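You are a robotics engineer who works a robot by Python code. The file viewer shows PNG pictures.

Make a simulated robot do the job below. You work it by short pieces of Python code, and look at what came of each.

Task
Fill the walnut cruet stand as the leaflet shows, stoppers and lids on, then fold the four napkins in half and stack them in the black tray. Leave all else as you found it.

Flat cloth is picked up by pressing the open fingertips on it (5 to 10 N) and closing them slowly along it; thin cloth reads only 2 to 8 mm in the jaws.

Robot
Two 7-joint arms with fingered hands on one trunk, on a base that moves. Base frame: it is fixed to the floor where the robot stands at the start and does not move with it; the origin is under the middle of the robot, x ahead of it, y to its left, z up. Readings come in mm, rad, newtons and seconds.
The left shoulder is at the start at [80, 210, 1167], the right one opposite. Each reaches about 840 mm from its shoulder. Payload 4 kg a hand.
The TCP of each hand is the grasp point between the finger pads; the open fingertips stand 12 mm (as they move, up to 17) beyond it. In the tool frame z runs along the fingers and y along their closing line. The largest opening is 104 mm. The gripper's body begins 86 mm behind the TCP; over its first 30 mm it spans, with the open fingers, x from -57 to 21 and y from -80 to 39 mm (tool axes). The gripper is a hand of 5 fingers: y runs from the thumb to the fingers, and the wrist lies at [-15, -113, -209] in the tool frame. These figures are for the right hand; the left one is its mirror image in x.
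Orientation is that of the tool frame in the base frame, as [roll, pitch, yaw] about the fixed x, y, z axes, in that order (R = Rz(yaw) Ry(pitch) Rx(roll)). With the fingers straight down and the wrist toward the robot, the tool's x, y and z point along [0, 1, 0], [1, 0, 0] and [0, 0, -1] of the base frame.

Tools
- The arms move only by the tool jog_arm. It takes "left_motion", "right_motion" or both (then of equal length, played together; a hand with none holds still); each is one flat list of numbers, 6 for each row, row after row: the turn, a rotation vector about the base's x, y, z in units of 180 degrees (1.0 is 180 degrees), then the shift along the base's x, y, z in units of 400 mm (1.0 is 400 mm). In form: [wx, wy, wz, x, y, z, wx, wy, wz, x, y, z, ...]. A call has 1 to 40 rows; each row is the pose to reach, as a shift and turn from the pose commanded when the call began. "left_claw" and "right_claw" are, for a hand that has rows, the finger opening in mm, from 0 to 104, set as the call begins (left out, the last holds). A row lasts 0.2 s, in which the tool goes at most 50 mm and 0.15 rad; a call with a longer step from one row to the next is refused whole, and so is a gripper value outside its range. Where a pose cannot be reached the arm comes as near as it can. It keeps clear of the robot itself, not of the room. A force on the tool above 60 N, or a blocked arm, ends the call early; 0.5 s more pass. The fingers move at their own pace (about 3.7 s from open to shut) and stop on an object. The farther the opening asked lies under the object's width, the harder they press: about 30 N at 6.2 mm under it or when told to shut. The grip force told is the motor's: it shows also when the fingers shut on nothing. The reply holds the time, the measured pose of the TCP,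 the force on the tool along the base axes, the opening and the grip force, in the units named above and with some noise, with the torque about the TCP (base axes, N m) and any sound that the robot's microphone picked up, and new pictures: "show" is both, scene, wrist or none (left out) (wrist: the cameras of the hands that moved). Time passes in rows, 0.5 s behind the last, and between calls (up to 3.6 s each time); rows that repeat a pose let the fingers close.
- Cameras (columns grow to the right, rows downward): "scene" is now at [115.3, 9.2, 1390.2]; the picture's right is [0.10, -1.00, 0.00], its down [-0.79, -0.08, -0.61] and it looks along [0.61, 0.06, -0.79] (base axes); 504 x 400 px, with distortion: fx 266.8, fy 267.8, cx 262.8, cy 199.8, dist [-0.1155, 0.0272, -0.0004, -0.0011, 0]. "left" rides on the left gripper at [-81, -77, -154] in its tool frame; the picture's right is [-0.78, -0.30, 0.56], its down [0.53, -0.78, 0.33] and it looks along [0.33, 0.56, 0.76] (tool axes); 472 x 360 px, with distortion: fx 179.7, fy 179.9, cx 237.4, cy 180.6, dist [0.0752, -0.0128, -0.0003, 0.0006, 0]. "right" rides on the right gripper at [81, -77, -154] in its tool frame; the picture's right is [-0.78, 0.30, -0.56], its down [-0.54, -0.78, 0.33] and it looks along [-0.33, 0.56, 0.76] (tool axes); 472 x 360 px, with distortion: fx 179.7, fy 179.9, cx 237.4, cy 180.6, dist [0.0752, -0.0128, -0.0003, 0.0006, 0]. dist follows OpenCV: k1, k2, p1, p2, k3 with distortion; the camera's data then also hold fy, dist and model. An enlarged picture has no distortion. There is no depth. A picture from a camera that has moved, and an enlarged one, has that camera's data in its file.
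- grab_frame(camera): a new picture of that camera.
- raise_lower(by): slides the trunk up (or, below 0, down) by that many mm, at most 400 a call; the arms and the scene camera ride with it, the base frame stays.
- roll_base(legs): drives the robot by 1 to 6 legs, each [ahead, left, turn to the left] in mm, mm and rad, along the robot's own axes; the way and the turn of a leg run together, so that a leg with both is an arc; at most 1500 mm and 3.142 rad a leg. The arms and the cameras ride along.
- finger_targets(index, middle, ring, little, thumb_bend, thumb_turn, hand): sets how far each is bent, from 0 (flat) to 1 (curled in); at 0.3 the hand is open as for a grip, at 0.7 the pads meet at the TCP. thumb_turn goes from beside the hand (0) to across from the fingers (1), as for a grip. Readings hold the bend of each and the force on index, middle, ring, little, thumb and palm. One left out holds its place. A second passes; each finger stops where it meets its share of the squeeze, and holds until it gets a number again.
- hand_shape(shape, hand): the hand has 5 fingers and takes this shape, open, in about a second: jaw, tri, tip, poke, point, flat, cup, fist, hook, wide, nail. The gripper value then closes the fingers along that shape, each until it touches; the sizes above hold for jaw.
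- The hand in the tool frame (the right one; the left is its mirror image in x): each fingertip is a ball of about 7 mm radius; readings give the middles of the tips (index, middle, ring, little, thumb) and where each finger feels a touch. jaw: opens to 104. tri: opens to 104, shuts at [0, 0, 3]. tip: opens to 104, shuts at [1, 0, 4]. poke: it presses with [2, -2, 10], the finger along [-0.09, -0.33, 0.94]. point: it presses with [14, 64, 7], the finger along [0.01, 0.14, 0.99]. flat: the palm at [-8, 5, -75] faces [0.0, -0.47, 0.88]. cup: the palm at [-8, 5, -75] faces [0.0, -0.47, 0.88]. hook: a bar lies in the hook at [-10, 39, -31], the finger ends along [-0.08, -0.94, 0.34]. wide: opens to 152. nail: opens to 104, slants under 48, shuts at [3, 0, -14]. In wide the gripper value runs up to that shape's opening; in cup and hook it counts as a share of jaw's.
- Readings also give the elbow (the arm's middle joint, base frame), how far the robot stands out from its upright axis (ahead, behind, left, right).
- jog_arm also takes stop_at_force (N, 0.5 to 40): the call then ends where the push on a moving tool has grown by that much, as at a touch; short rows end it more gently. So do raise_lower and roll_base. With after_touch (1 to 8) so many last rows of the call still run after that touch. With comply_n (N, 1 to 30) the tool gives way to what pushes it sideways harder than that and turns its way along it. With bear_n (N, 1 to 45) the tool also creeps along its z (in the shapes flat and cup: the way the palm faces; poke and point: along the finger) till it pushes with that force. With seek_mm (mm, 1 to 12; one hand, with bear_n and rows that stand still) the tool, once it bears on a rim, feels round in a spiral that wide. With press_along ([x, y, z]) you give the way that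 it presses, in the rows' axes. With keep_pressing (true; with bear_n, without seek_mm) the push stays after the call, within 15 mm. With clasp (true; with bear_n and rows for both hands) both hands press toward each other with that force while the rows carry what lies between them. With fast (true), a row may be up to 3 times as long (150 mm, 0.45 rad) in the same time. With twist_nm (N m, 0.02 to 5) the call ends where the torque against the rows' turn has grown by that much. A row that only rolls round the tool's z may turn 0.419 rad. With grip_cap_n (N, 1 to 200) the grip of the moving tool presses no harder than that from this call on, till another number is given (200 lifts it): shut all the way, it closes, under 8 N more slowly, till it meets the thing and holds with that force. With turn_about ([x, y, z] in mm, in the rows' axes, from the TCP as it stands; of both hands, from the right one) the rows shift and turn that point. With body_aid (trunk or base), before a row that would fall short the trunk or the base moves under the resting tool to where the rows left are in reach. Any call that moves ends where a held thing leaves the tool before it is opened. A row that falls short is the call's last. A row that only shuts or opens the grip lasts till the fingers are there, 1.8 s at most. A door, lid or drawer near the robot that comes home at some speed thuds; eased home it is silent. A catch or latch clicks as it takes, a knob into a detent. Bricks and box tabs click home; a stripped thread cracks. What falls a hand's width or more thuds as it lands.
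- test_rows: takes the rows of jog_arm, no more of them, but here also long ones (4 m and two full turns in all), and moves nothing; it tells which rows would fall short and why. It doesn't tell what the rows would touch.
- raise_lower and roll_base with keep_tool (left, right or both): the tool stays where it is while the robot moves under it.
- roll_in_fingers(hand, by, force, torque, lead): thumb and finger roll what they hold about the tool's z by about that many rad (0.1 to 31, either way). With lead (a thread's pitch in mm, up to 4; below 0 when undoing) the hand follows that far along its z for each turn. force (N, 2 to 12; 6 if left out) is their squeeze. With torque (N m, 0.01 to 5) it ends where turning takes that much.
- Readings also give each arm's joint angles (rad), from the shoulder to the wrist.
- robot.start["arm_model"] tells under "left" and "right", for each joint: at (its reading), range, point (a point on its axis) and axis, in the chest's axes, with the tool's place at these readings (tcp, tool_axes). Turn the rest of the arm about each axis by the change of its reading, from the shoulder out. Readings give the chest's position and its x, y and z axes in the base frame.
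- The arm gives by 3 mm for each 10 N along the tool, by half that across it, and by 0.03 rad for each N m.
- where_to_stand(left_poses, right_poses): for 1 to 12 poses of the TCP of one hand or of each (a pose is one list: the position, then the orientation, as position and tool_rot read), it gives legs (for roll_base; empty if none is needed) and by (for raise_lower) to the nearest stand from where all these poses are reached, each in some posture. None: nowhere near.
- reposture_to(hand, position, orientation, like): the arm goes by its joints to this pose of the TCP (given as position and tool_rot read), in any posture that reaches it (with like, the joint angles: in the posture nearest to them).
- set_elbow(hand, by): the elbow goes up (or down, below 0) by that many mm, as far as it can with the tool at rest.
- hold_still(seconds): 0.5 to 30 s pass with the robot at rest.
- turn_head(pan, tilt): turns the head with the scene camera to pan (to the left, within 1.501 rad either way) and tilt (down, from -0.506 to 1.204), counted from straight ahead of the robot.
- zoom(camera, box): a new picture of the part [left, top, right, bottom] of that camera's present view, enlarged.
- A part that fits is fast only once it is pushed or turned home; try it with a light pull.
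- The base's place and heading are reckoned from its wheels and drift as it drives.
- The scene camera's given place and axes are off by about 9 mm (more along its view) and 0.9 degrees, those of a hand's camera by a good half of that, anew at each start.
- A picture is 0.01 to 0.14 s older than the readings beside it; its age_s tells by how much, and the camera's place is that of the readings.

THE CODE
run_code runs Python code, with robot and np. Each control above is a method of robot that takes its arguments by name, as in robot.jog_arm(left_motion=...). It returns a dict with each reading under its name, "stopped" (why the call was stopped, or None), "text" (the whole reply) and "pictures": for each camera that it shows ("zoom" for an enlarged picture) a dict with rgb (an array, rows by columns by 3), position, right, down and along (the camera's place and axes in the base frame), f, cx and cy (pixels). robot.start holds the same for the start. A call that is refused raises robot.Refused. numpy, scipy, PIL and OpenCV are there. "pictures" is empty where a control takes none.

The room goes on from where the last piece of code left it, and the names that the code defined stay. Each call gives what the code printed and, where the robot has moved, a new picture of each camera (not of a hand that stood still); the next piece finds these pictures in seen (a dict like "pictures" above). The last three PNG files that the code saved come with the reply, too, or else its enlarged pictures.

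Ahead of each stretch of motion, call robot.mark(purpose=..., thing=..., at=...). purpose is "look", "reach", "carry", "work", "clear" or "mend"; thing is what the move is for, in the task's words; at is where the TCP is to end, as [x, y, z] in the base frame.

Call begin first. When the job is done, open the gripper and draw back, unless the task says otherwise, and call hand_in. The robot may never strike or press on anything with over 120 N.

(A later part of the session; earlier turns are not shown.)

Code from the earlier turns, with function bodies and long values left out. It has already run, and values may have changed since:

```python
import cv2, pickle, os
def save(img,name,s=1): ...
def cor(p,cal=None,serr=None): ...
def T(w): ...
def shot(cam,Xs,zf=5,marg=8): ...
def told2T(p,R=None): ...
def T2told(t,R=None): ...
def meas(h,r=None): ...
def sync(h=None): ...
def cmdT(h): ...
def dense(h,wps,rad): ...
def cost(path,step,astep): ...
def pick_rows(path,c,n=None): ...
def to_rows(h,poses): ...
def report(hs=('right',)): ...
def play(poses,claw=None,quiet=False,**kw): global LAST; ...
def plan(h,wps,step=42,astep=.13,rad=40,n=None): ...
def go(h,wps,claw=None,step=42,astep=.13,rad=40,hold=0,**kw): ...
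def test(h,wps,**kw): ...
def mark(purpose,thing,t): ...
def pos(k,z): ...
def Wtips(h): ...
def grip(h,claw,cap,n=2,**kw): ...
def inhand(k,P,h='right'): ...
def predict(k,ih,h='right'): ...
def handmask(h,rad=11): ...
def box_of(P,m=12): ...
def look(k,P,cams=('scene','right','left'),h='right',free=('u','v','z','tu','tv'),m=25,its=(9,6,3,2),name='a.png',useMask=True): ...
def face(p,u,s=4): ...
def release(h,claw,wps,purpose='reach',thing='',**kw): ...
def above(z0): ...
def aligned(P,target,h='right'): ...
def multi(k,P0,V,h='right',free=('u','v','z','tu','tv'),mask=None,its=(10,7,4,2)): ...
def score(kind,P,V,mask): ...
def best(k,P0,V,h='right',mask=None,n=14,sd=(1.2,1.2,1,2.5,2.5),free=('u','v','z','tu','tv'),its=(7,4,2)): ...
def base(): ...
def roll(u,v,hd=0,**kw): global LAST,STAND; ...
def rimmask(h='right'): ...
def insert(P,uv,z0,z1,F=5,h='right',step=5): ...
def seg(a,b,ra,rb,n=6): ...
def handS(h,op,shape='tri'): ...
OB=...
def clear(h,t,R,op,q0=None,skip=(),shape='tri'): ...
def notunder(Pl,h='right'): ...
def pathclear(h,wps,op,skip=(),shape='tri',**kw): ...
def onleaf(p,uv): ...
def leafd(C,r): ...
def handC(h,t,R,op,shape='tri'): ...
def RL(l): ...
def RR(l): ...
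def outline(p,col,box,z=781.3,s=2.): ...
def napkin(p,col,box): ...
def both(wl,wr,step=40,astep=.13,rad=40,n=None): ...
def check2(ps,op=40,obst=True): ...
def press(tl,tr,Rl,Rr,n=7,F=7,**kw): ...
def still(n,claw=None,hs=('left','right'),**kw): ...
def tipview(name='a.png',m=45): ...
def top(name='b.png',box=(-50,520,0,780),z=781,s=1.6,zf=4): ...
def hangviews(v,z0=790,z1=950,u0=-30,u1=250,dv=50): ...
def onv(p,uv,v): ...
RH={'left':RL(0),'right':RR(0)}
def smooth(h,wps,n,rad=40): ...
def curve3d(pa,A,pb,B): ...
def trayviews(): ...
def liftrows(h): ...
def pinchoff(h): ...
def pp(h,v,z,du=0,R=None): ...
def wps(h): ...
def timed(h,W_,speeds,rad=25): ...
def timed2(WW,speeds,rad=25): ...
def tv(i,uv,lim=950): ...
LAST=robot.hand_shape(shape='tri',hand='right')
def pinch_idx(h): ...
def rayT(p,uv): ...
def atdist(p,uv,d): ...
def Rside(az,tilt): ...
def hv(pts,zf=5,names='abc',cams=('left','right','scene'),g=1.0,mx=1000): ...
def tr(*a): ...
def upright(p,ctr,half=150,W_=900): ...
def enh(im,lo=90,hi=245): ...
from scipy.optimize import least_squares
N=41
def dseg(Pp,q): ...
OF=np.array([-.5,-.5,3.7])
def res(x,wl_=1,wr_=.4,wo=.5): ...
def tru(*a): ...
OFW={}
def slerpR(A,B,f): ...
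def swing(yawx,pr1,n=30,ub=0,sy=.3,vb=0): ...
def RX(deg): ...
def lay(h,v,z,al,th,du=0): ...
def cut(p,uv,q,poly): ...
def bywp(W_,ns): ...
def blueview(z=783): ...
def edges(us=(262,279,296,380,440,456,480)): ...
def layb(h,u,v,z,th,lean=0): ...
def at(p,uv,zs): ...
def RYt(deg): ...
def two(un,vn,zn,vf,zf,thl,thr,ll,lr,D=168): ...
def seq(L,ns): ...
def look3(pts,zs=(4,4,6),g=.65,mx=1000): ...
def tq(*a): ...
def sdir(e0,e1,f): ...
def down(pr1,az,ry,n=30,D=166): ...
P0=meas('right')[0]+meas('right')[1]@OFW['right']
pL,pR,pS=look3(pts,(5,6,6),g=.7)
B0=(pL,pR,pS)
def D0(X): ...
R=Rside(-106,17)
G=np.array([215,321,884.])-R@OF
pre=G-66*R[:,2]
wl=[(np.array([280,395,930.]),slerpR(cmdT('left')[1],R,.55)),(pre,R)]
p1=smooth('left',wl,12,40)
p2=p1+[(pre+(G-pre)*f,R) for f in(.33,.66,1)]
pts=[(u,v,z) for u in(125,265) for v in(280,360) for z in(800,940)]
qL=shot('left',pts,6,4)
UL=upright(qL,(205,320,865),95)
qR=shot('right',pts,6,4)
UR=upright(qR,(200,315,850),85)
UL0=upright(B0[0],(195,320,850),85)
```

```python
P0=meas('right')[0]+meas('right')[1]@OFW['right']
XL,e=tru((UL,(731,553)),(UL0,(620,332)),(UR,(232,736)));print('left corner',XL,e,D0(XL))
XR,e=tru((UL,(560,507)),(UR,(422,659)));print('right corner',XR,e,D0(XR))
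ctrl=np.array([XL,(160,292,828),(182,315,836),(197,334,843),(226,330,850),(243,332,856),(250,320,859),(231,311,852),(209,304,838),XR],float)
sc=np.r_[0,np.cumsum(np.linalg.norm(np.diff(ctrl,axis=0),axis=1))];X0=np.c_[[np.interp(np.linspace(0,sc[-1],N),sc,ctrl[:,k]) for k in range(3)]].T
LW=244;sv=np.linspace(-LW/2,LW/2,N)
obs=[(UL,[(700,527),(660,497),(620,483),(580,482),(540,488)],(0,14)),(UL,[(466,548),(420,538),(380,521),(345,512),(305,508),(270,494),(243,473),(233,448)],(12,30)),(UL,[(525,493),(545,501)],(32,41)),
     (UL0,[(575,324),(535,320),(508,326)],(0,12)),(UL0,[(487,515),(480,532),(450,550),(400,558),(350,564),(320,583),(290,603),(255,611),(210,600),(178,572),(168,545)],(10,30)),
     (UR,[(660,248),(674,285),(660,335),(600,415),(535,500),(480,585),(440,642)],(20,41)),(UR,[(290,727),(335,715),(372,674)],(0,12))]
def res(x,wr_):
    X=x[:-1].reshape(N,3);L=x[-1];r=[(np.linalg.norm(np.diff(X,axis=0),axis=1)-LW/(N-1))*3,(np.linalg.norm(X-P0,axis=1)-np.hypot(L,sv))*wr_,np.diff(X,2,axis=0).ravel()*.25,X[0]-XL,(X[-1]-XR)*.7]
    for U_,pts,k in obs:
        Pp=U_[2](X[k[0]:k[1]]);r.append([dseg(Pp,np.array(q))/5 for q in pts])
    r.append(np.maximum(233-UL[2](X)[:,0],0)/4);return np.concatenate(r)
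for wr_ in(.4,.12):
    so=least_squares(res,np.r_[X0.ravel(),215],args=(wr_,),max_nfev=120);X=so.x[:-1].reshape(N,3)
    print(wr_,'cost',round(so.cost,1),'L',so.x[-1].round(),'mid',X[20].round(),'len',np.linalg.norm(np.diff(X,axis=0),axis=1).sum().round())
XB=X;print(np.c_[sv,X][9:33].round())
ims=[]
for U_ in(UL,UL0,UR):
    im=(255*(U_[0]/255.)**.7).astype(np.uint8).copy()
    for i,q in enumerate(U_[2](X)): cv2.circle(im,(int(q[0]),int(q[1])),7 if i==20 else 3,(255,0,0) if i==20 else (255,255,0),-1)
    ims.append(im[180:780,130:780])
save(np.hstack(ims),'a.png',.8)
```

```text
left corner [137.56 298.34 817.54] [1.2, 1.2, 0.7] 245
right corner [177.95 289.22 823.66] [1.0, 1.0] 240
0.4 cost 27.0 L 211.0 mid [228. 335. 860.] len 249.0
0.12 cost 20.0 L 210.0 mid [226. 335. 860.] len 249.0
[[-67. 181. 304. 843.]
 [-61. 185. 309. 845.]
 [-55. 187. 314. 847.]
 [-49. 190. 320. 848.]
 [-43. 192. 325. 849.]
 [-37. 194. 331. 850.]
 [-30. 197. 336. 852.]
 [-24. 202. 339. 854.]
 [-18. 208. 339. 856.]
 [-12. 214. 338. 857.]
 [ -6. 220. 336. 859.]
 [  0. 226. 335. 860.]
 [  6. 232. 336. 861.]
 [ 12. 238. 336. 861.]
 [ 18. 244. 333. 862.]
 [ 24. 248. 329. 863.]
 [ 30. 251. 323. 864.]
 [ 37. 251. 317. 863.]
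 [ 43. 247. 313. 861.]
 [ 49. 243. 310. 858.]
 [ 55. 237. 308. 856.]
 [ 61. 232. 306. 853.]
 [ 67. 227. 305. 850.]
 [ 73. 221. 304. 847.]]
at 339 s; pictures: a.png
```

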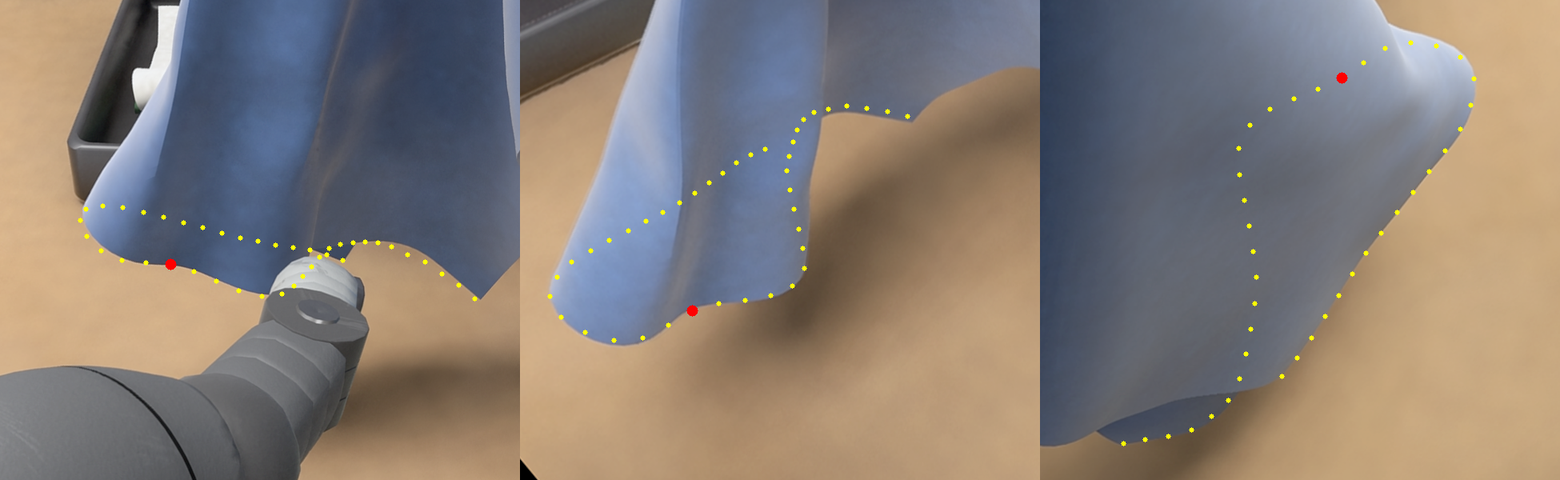

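```python
x_=np.array([66,5,-199.]);x_/=np.linalg.norm(x_);y_=np.array([59.7,-18,11.]);y_-=x_*(x_@y_);y_/=np.linalg.norm(y_);R=np.c_[x_,y_,np.cross(x_,y_)];print(R)
G=np.array([212,322.4,882.5])-R@OF
sync('left');p1=smooth('left',[(G-38*R[:,2],R),(G,R)],9,15)
check2({'left':p1,'right':[cmdT('right')]*len(p1)},op=66)
mark('mend','blue napkin',G)
play({'left':p1},claw=67)
qL=shot('left',pts,6,4);U4=upright(qL,(210,322,875),75);save(255*(U4[0]/255.)**.75,'a.png')
qR=shot('right',[(u,v,z) for u in(165,275) for v in(290,370) for z in(840,910)],6,4);U5=upright(qR,(220,325,875),65);save(255*(U5[0]/255.)**.7,'b.png')
t,Rr_=meas('left');print([np.round(t+Rr_@np.array(f)) for f in np.array(LAST['left_fingertips'])[[0,1,4]]])
```

```text
[[ 0.31  0.91 -0.27]
 [ 0.02 -0.29 -0.96]
 [-0.95  0.29 -0.11]]
hand-hand [133, 135, 140, 146, 153, 154, 146, 137, 134] 
room {'gb': 146, 'rb': 164, 'oj': 231, 'yj': 268, 'pep': 258, 'salt': 222, 'leaf': 288}
every row is in reach

left t 341.2 at [213.43 325.4  881.9 ] off cmd [-0.17 -0.4  -0.69] [ 0.1   0.25 -0.23] F [0.6, -0.3, -3.1] M [-0.61, -0.33, -0.3] open 66.4 grip 0.1 [0.0, 0.0, 0.0, 0.0, 0.0, 0.0] 
   q [1.311, -0.447, -0.824, 1.553, 1.328, -1.553, -0.625] elbow [-107.  469.  934.] stopped None
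  >> left joints allow a turn about the tool's z of [0.698, -1.745]
[array([246., 310., 902.]), array([251., 310., 885.]), array([176., 335., 869.])]
at 341 s; pictures: scene, left, a.png, b.png
```

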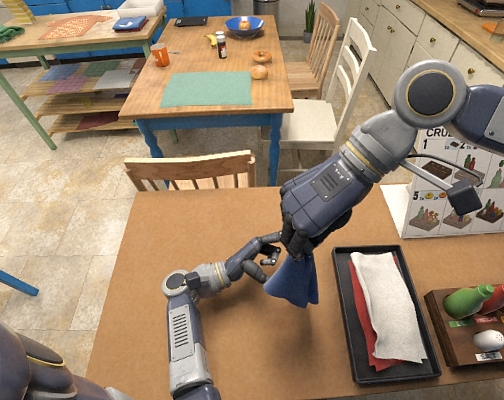

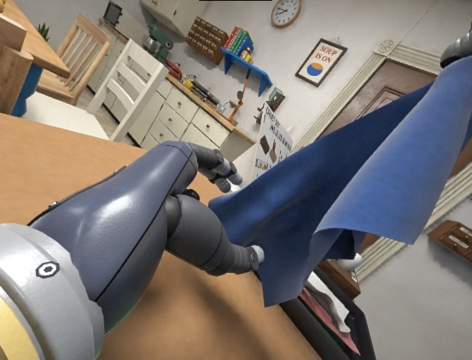

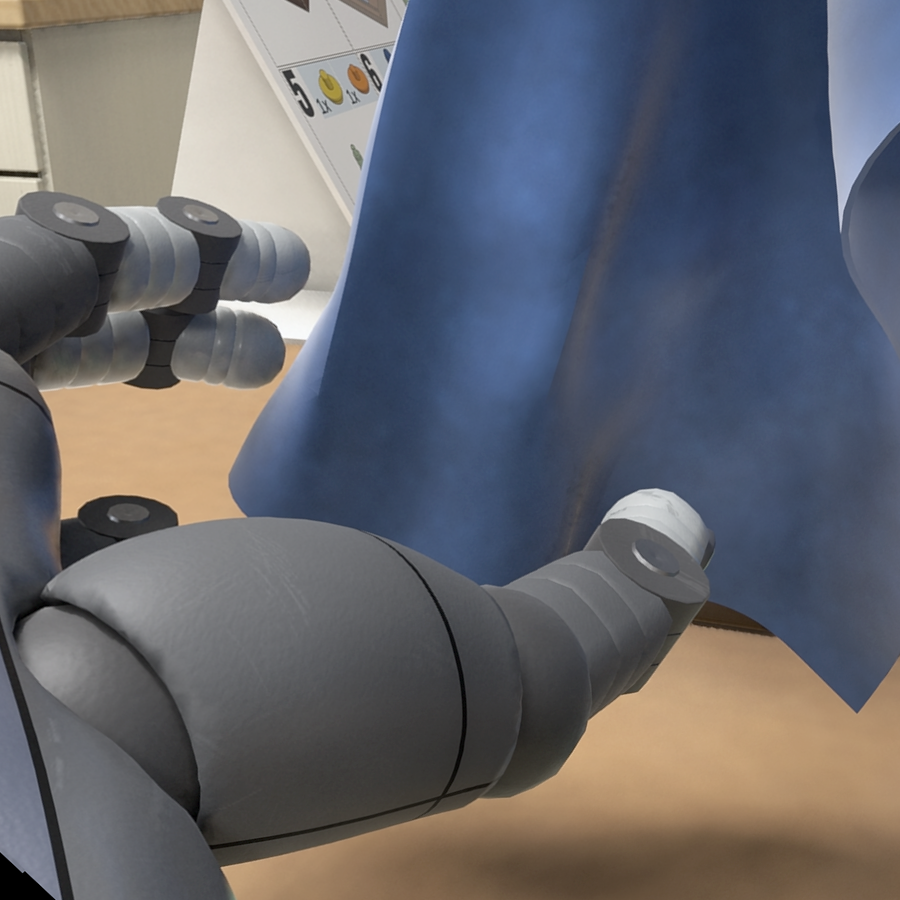

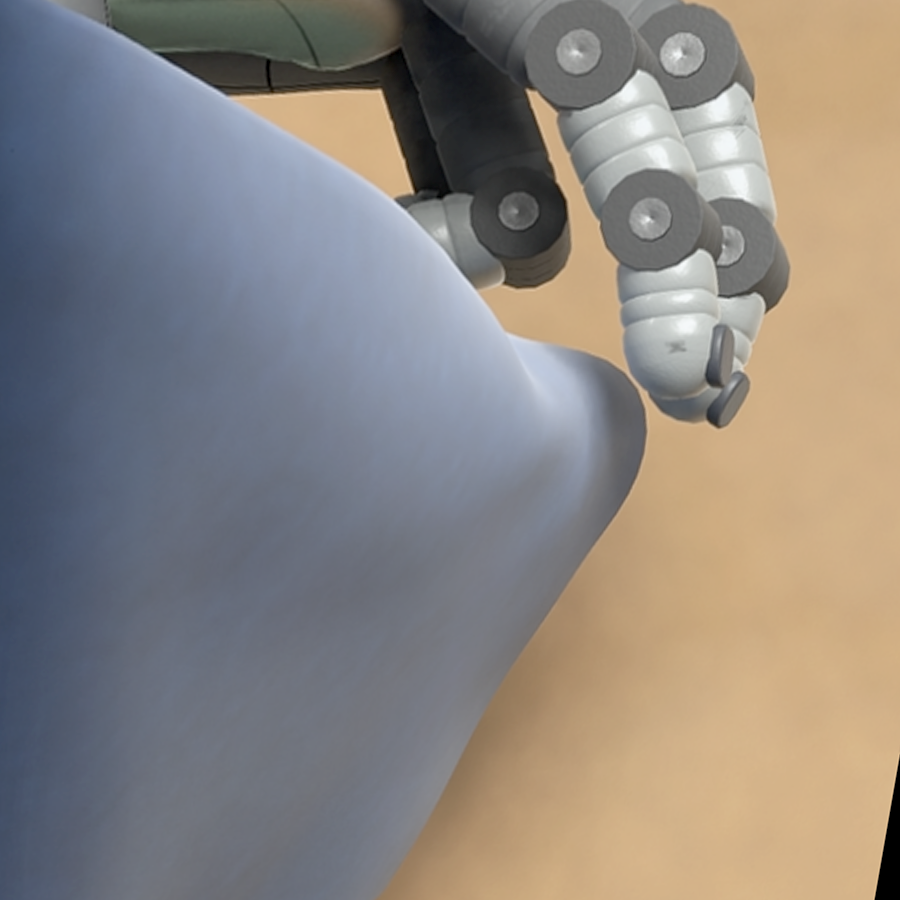

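```python
play({'left':[(G,R)]*13},claw=0,grip_cap_n=12)
print(np.array(LAST['left_fingertips'])[[0,1,4]].tolist())
qL=shot('left',pts,6,4);U4=upright(qL,(195,318,865),90);save(255*(U4[0]/255.)**.75,'a.png')
qR=shot('right',[(u,v,z) for u in(125,265) for v in(270,370) for z in(810,910)],6,4);U5=upright(qR,(200,315,860),85);save(255*(U5[0]/255.)**.7,'b.png')
```

```text
left t 346.7 at [213.38 325.72 882.4 ] off cmd [-0.22 -0.09 -0.19] [ 0.1   0.25 -0.23] F [0.9, -0.6, -3.1] M [-0.62, -0.42, -0.37] open 0.0 grip 12.2 [0.1, 0.1, 0.0, 0.0, 0.0, 0.0] 
   q [1.311, -0.447, -0.822, 1.555, 1.328, -1.555, -0.623] elbow [-107.  469.  934.] stopped None
  >> left_mean force [0.98, -0.62, -3.1]
  >> right_mean force [-0.84, 1.73, 1.51]
  >> left joints allow a turn about the tool's z of [0.698, -1.745]
[[-8.6, 1.8, 4.1], [13.0, -0.6, 4.1], [1.2, -8.2, 3.4]]
at 347 s; pictures: scene, left, a.png, b.png
```

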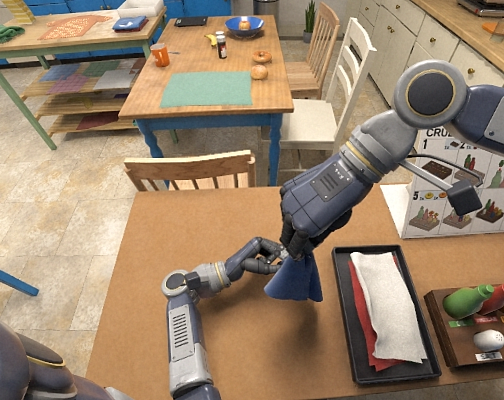

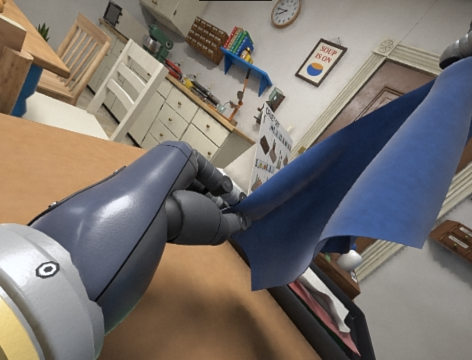

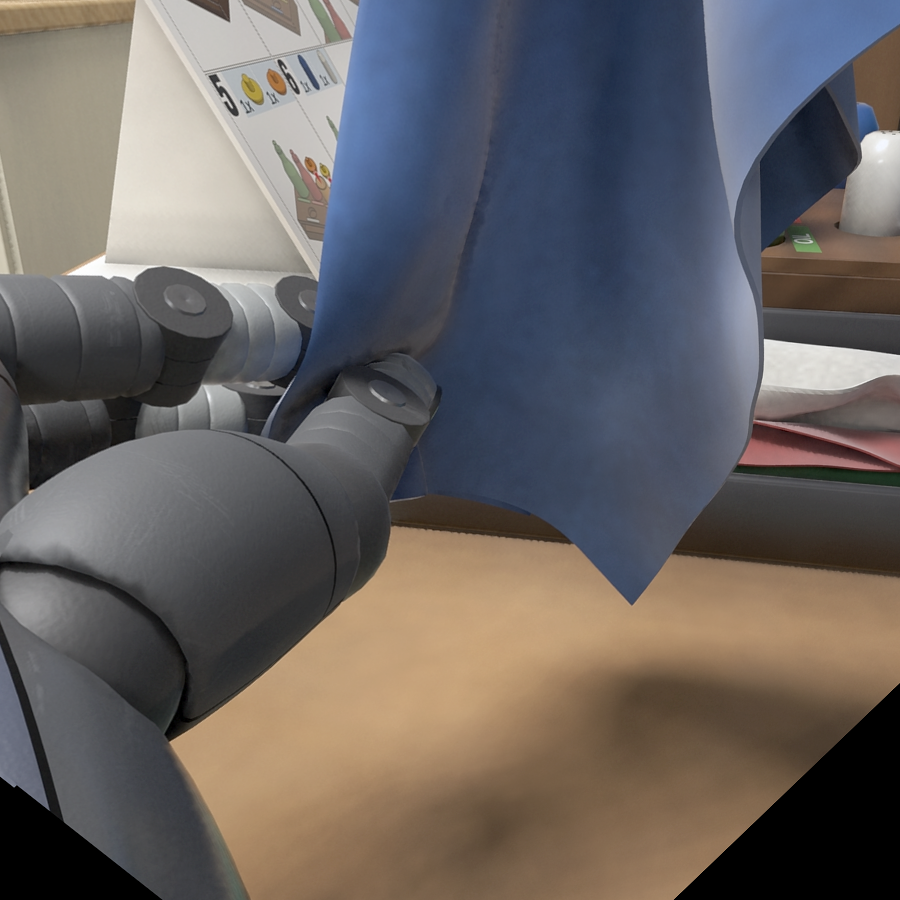

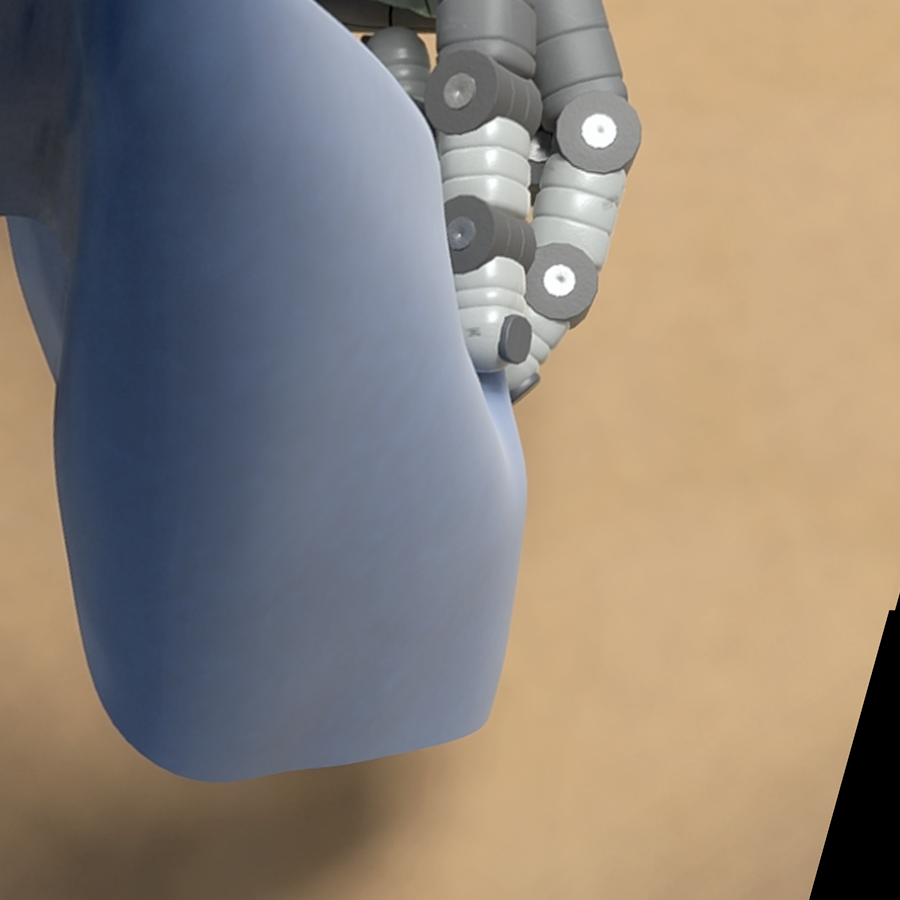

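```python
sync()
for h in('left','right'):
    t=np.array(LAST[h+'_fingertips']);OFW[h]=((t[0]+t[1])/2+t[4])/2
(tl,Rl0),(tr_,Rr0)=cmdT('left'),cmdT('right')
pl0,pr0=tl+Rl0@OFW['left'],tr_+Rr0@OFW['right'];d0=pl0-pr0;print(pl0,pr0,np.linalg.norm(d0))
def up(pr1,n=26,D=179,dz=-20,thl=8,thr=6):
    ps={'left':[],'right':[]};d1=np.array([np.sqrt(D*D-dz*dz),0,dz])
    w=np.minimum(1,np.minimum(np.arange(n)+.7,n-np.arange(n)-.4)/3.5)
    for s in np.cumsum(w)/w.sum():
        Rl_=slerpR(Rl0,RX(thl)@RH['left'],s);Rr_=slerpR(Rr0,RX(thr)@RH['right'],s);p=pr0+(np.array(pr1)-pr0)*np.array([s*s,s,s*s]);Ld=np.linalg.norm(d0)+(D-np.linalg.norm(d0))*min(1,s*5)
        ps['right'].append((p-Rr_@OFW['right'],Rr_));ps['left'].append((p+sdir(d0,d1,s)*Ld-Rl_@OFW['left'],Rl_))
    return ps
ps=up((62,275,950),28);check2(ps,op=0);print(np.array([p[0] for p in ps['left']])[::3].round())
```

```text
[209.43 323.29 879.26] [ 159.31  330.37 1059.49] 187.208830407531
hand-hand [152, 151, 148, 141, 135, 130, 121, 113, 105, 98, 91, 85, 80, 75, 72, 68, 65, 62, 58, 54, 52, 50, 48, 46, 44, 43, 43, 43] 
room {'gb': 134, 'rb': 141, 'oj': 195, 'yj': 224, 'pep': 184, 'salt': 168, 'leaf': 247}
every row is in reach

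[[215. 325. 883.]
 [232. 320. 893.]
 [249. 313. 904.]
 [263. 306. 912.]
 [272. 299. 919.]
 [275. 292. 925.]
 [272. 286. 930.]
 [263. 280. 933.]
 [247. 273. 934.]
 [238. 271. 933.]]
at 347 s; pictures: scene
```

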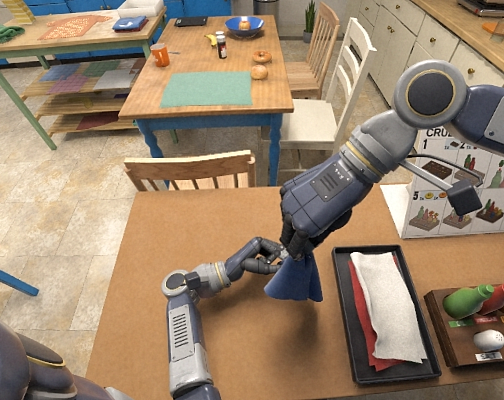

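```python
ps=up((58,272,950),28,D=181)
mark('mend','blue napkin',ps['left'][-1][0])
play(ps)
for h in('left','right'):
    t=np.array(LAST[h+'_fingertips']);OFW[h]=((t[0]+t[1])/2+t[4])/2;print(h,t[[0,1,4]].tolist(),meas(h)[0]+meas(h)[1]@OFW[h])
pL,pR,pS=look3([(u,v,z) for u in(0,290) for v in(235,315) for z in(815,955)])
```

```text
left t 353.6 at [235.62 267.84 933.1 ] off cmd [-0.57  0.13 -0.08] [-0.    0.29 -0.29] F [-2.1, 1.4, 0.3] M [0.03, -0.27, 0.2] open 0.0 grip 11.7 [0.0, 0.1, 0.0, 0.0, 0.0, 0.1] 
   q [0.171, 1.0, -1.138, 1.646, 1.089, -1.478, -0.199] elbow [ 209.  622. 1029.] stopped None
right t 353.6 at [ 59.75 268.13 951.8 ] off cmd [0.12 0.17 0.37] [ 0.11 -0.   -0.03] F [-0.8, 1.2, 2.2] M [-0.4, -0.08, -0.05] open 2.7 grip 13.3 [0.1, 0.0, 0.0, 0.1, 0.1, 0.0] 
   q [1.281, 1.637, -1.897, 2.398, 1.962, -0.728, -0.906] elbow [ -69. -120. 1224.] stopped None
  >> left joints allow a turn about the tool's z of [2.618, -1.396]
  >> right joints allow a turn about the tool's z of [0.175, -3.84]
left [[-7.3, 2.5, 4.2], [12.3, 0.2, 4.0], [0.9, -7.2, 3.6]] [237.32 271.27 929.69]
right [[7.6, 14.4, 4.1], [-8.7, -1.2, 1.2], [3.6, -0.1, 0.1]] [ 58.22 271.5  950.78]
at 354 s; pictures: scene, right, left, a.png, b.png, c.png
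```

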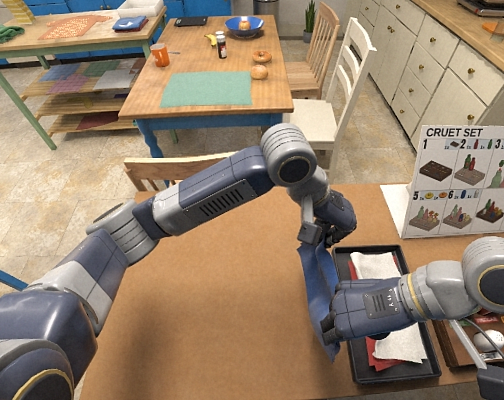

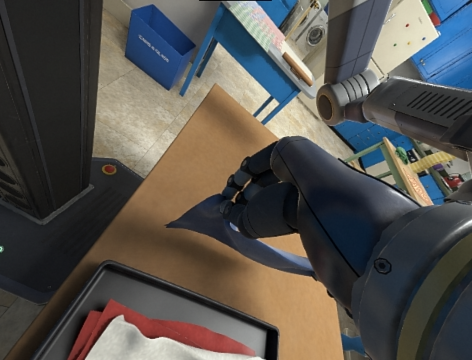

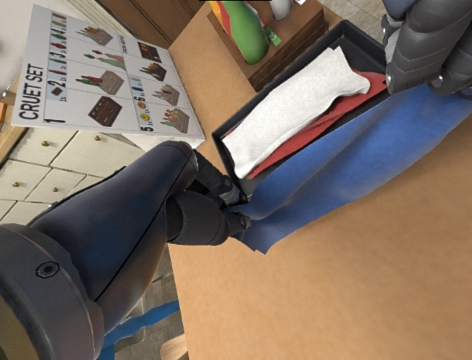

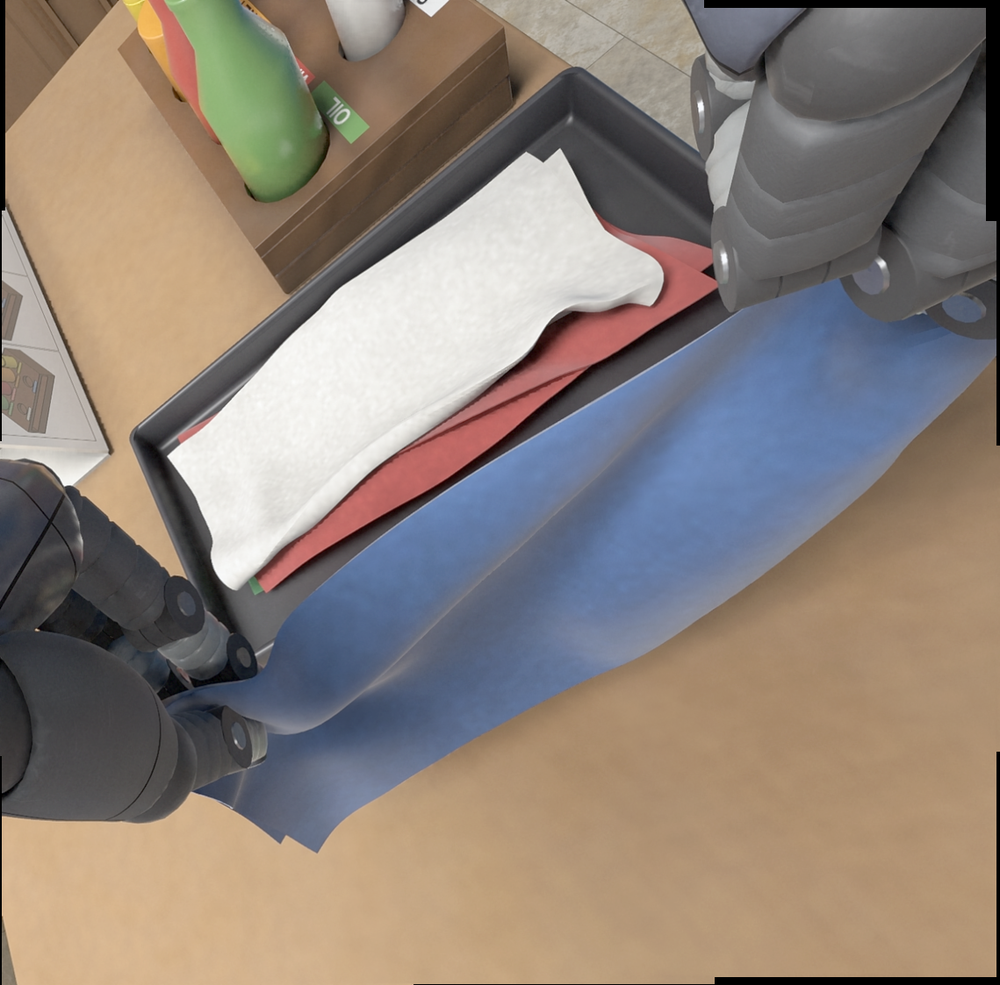

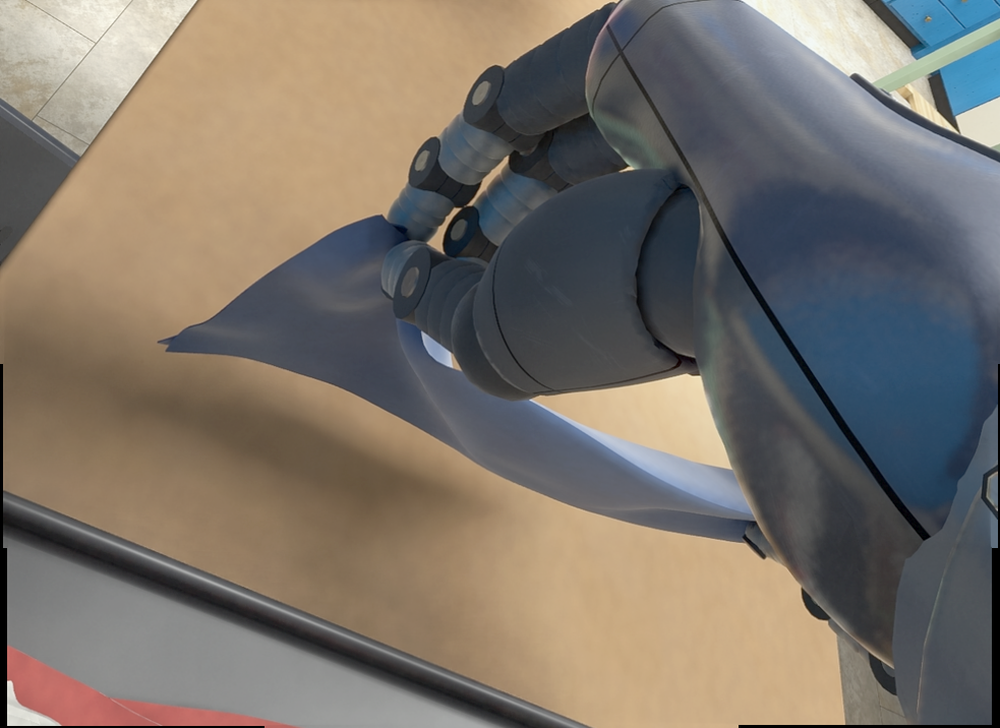

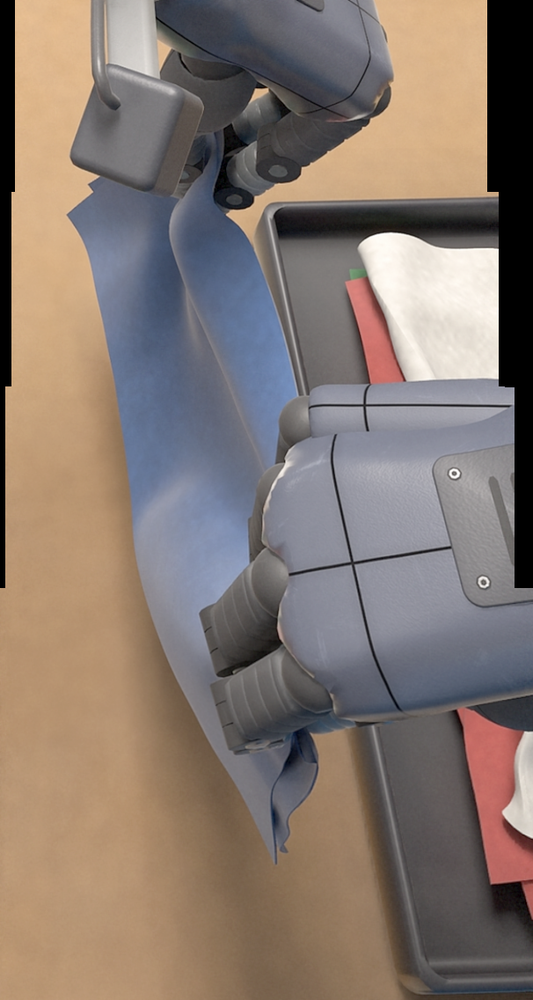

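```python
print('far left',tq((pL,(319,852)),(pS,(67,214))),'far right',tq((pL,(281,843)),(pS,(88,186))))
print('near left',tq((pR,(157,342)),(pS,(275,864))),'near right',tq((pR,(165,351)),(pS,(286,853))))
poly=np.array([(67,214),(88,255),(105,330),(122,420),(132,500),(138,570),(160,650),(205,735),(250,810),(275,864)],float)/pS['s']
for uv in[(360,808),(470,745),(600,675),(720,605),(860,492)]:
    e,X=cut(pL,np.array(uv)/pL['s'],pS,poly);print(uv,round(e,1),X.round())
```

```text
far left (array([260.7, 307.9, 853.6]), [0.6, 0.6]) far right (array([266.1, 300.2, 869.3]), [0.1, 0.1])
near left (array([ 23.8, 262.4, 841.7]), [0.2, 0.2]) near right (array([ 26.6, 259.2, 846.6]), [0.4, 0.4])
(360, 808) 0.0 [242. 299. 842.]
(470, 745) 0.1 [191. 298. 856.]
(600, 675) 0.0 [143. 296. 850.]
(720, 605) 0.1 [100. 292. 836.]
(860, 492) 0.0 [ 62. 285. 864.]
at 354 s; pictures: none, as the robot has not moved
```

```python
sync()
Wp=[(54,240,932,242,910,14,9,0,2),(52,212,914,215,893,20,12,0,4),(52,199,904,202,884,22,13,0,5),(52,184,898,186,877,24,14,0,6),(52,150,880,156,862,27,14,0,7),(52,115,855,128,845,30,14,0,8),(52,93,834,111,833,32,14,0,8),(52,77,819,100,825,33,14,0,8)]
psF=seq([two(*w,D=181) for w in Wp],[3,2,1,1,3,3,3,3]);check2(psF,op=0)
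print([round(p[0][0]) for p in psF['left']])
for th in(8,14,20):
    w=two(52,77,819,100,825,33,th,0,8,D=181);C,r=handC('right',*w['right'],30)
    print(th,{k:int(np.min([np.hypot(np.maximum(np.hypot(C[:,0]-u,C[:,1]-v)-rr,0),np.maximum(np.maximum(C[:,2]-z1,z0-C[:,2]),0))-r for u,v,rr,z0,z1 in cy])) for k,cy in OB.items()},'lowest over stand',np.min((C[:,2]-r)[C[:,1]-r<5]).round())
```

```text
hand-hand [44, 43, 42, 42, 41, 42, 41, 42, 43, 44, 46, 48, 50, 52, 54, 56, 57, 59, 60] 
room {'gb': 14, 'rb': 38, 'oj': 96, 'yj': 139, 'pep': 100, 'salt': 32, 'leaf': 64}
left hand would fall short: row 19 (row 19: joint 4 at its end (1 is at the shoulder); short by 4.0 mm and 0.0 rad; the last pose is in reach with the trunk moved by -50.0 mm; with body_aid the robot looks for a place from which the rows are in reach)

[234, 233, 232, 231, 230, 230, 230, 230, 230, 230, 230, 230, 231, 231, 230, 230, 230, 230, 230]
8 {'gb': 21, 'rb': 53, 'oj': 116, 'yj': 163, 'pep': 124, 'salt': 46} lowest over stand 863.0
14 {'gb': 14, 'rb': 38, 'oj': 96, 'yj': 139, 'pep': 100, 'salt': 32} lowest over stand 851.0
20 {'gb': 10, 'rb': 26, 'oj': 75, 'yj': 116, 'pep': 75, 'salt': 17} lowest over stand 839.0
at 354 s; pictures: scene
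```

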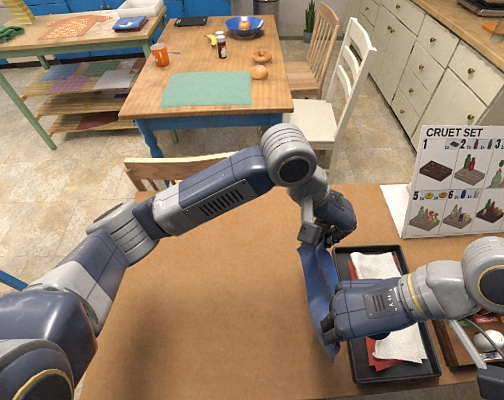

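```python
Wp=[(54,240,932,242,910,14,9,0,2),(52,212,914,215,893,20,12,0,4),(52,199,904,202,884,22,13,0,6),(52,184,898,186,877,24,13,0,7),(52,150,880,156,862,25,11,0,9),(52,115,855,128,845,25,8,1,11),(52,93,834,111,833,24,6,2,12),(52,77,819,100,825,23,5,2,12)]
psF=seq([two(*w,D=181) for w in Wp],[3,2,1,1,3,3,3,3]);check2(psF,op=30)
```

```text
hand-hand [44, 43, 42, 42, 41, 43, 42, 43, 45, 46, 47, 49, 51, 52, 54, 56, 58, 60, 62] 
room {'gb': 34, 'rb': 69, 'oj': 130, 'yj': 178, 'pep': 136, 'salt': 53, 'leaf': 73}
every row is in reach
at 354 s; pictures: scene
```

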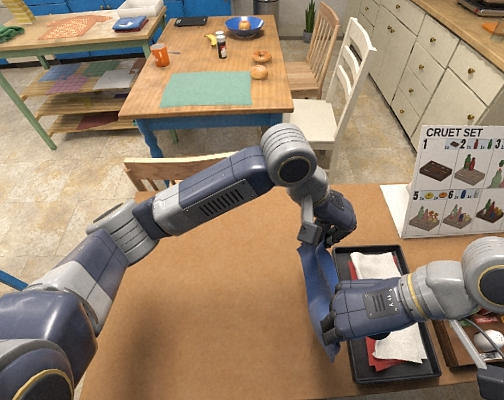

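```python
mark('carry','blue napkin',psF['right'][-1][0])
play({h:psF[h][:14] for h in psF})
pL,pR,pS=look3([(u,v,z) for u in(-10,290) for v in(40,215) for z in(785,860)],(3,3,5),g=.75)
```

```text
left t 357.1 at [231.33 117.68 843.1 ] off cmd [ 0.92 -0.4  -0.14] [-0.17 -0.16  0.32] F [-0.9, 1.3, 0.8] M [-0.01, -0.05, 0.15] open 0.0 grip 12.3 [0.0, 0.0, 0.1, 0.0, 0.1, 0.1] 
   q [-0.553, 1.203, -1.178, 0.712, 1.066, -1.312, -0.243] elbow [ 187.  433. 1084.] stopped None
right t 357.1 at [ 52.85 104.21 849.  ] off cmd [-0.38 -0.02 -0.22] [-0.16  0.13 -0.2 ] F [-0.3, -1.3, 1.5] M [0.32, -0.12, -0.07] open 2.8 grip 13.5 [0.1, 0.0, 0.0, 0.0, 0.0, 0.0] 
   q [1.861, 1.482, -2.199, 2.005, 2.124, -0.967, -2.009] elbow [-235.  -88. 1184.] stopped None
  >> left joints allow a turn about the tool's z of [0.524, -1.571]
  >> right joints allow a turn about the tool's z of [0.524, -3.142]
at 357 s; pictures: scene, right, left, a.png, b.png, c.png
```

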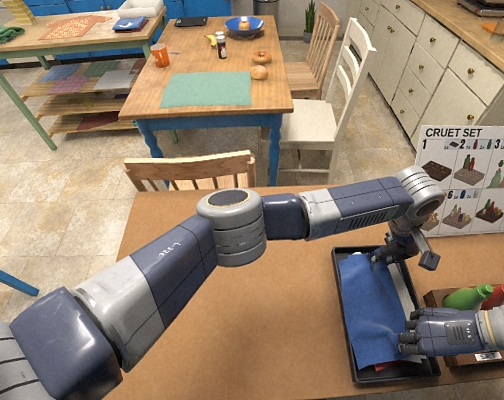

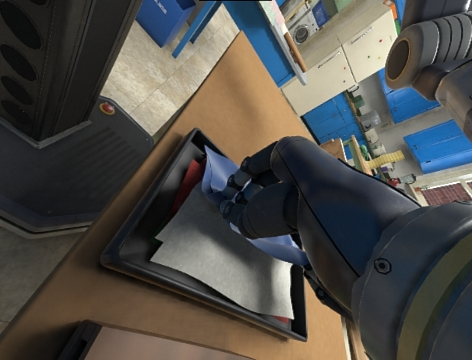

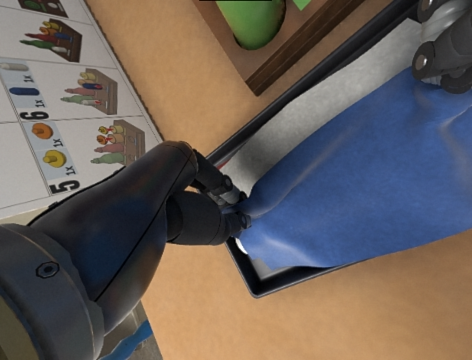

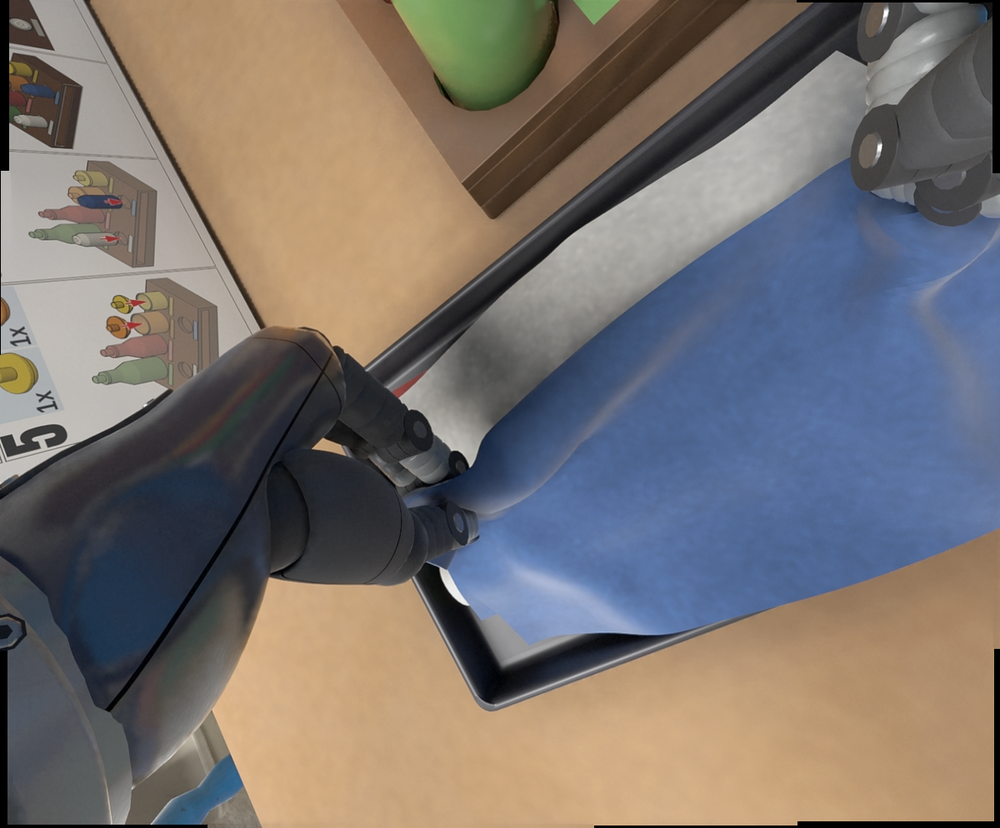

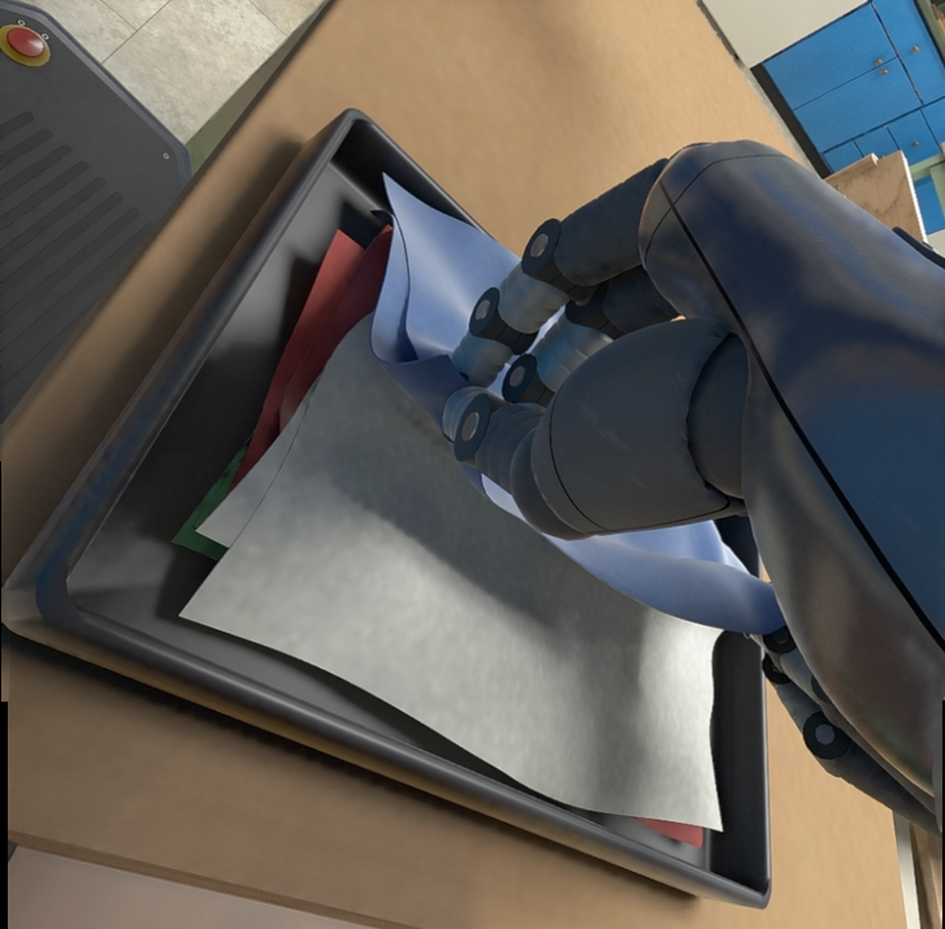

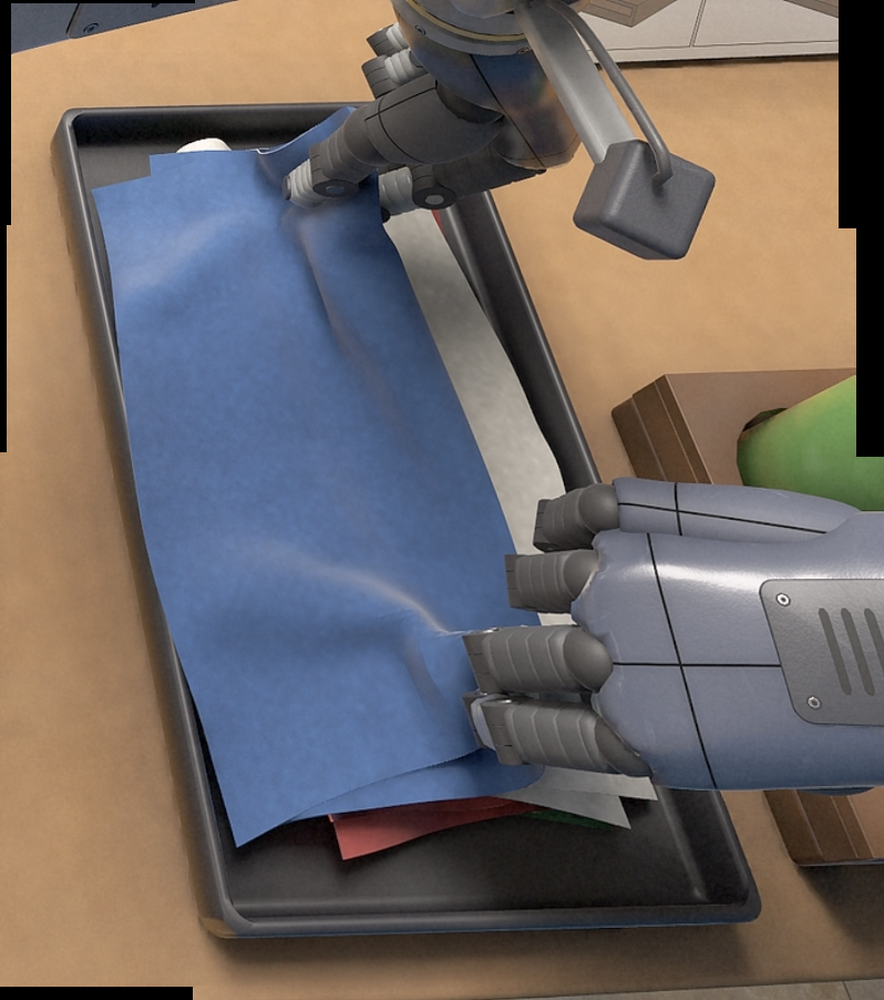

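```python
print('far top',tq((pL,(529,645)),(pS,(92,189))),'far bottom',tq((pL,(482,621)),(pS,(150,155))))
print('near top',tq((pR,(383,172)),(pS,(237,847))),'near bottom',at(pR,(370,212),(795,800,805,810)))
print('white near top',tq((pR,(180,616)),(pS,(658,800))),'white near bottom',tq((pR,(195,531)),(pS,(630,829))),'white far top',at(pR,(722,831),(796,800)))
for uv in[(115,330),(130,450),(155,580),(195,710)]: print(uv,at(pS,uv,(808,815)))
print(meas('left')[0]+meas('left')[1]@OFW['left'],meas('right')[0]+meas('right')[1]@OFW['right'])
```

```text
far top (array([257.3, 195.7, 787.2]), [0.1, 0.1]) far bottom (array([265.2, 171.9, 803.3]), [0.0, 0.0])
near top (array([ 11.9, 200.3, 803. ]), [0.4, 0.4]) near bottom [[18.0, 188.0, 795.0], [16.0, 183.0, 800.0], [14.0, 178.0, 805.0], [12.0, 173.0, 810.0]]
white near top (array([ 21.4,  45.6, 791.9]), [0.6, 0.6]) white near bottom (array([ 13. ,  62.3, 797.9]), [0.5, 0.5]) white far top [[270.0, 52.0, 796.0], [263.0, 51.0, 800.0]]
(115, 330) [[187.0, 206.0, 808.0], [184.0, 208.0, 815.0]]
(130, 450) [[140.0, 210.0, 808.0], [138.0, 212.0, 815.0]]
(155, 580) [[94.0, 211.0, 808.0], [92.0, 213.0, 815.0]]
(195, 710) [[52.0, 206.0, 808.0], [51.0, 208.0, 815.0]]
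[233.11 121.94 840.85] [ 51.63 107.64 847.77]
at 357 s; pictures: none, as the robot has not moved
```

```python
ps=seq([two(*w,D=181) for w in[(53,90,832,109,831,24,7,2,12),(53,73,817,96,823,22,7,2,12)]],[2,3]);check2(ps,op=30)
mark('carry','blue napkin',ps['right'][-1][0])
play(ps)
pL,pR,pS=look3([(u,v,z) for u in(-10,290) for v in(35,210) for z in(785,840)],(3,3,5),g=.75)
```

```text
hand-hand [54, 56, 59, 61, 63] 
room {'gb': 28, 'rb': 60, 'oj': 119, 'yj': 166, 'pep': 124, 'salt': 44, 'leaf': 70}
every row is in reach

left t 358.7 at [230.75  91.82 825.7 ] off cmd [ 0.15 -0.04  0.28] [-0.09 -0.09  0.05] F [1.4, 0.4, 1.1] M [0.07, 0.32, 0.0] open 0.0 grip 12.6 [0.0, 0.0, 0.0, 0.0, 0.0, 0.0] 
   q [-0.637, 1.201, -1.154, 0.576, 1.072, -1.21, -0.3] elbow [ 172.  414. 1083.] stopped None
right t 358.7 at [ 54.28  69.19 818.2 ] off cmd [ 0.07 -0.38 -0.05] [-0.18 -0.   -0.02] F [0.8, 0.0, 1.9] M [-0.03, 0.26, -0.02] open 2.8 grip 13.0 [0.0, 0.0, 0.0, 0.1, 0.1, 0.0] 
   q [1.862, 1.421, -2.218, 1.848, 2.138, -1.021, -2.145] elbow [-234.  -87. 1166.] stopped None
  >> left joints allow a turn about the tool's z of [0.349, -1.396]
  >> right joints allow a turn about the tool's z of [0.524, -2.967]
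at 359 s; pictures: scene, right, left, a.png, b.png, c.png
```

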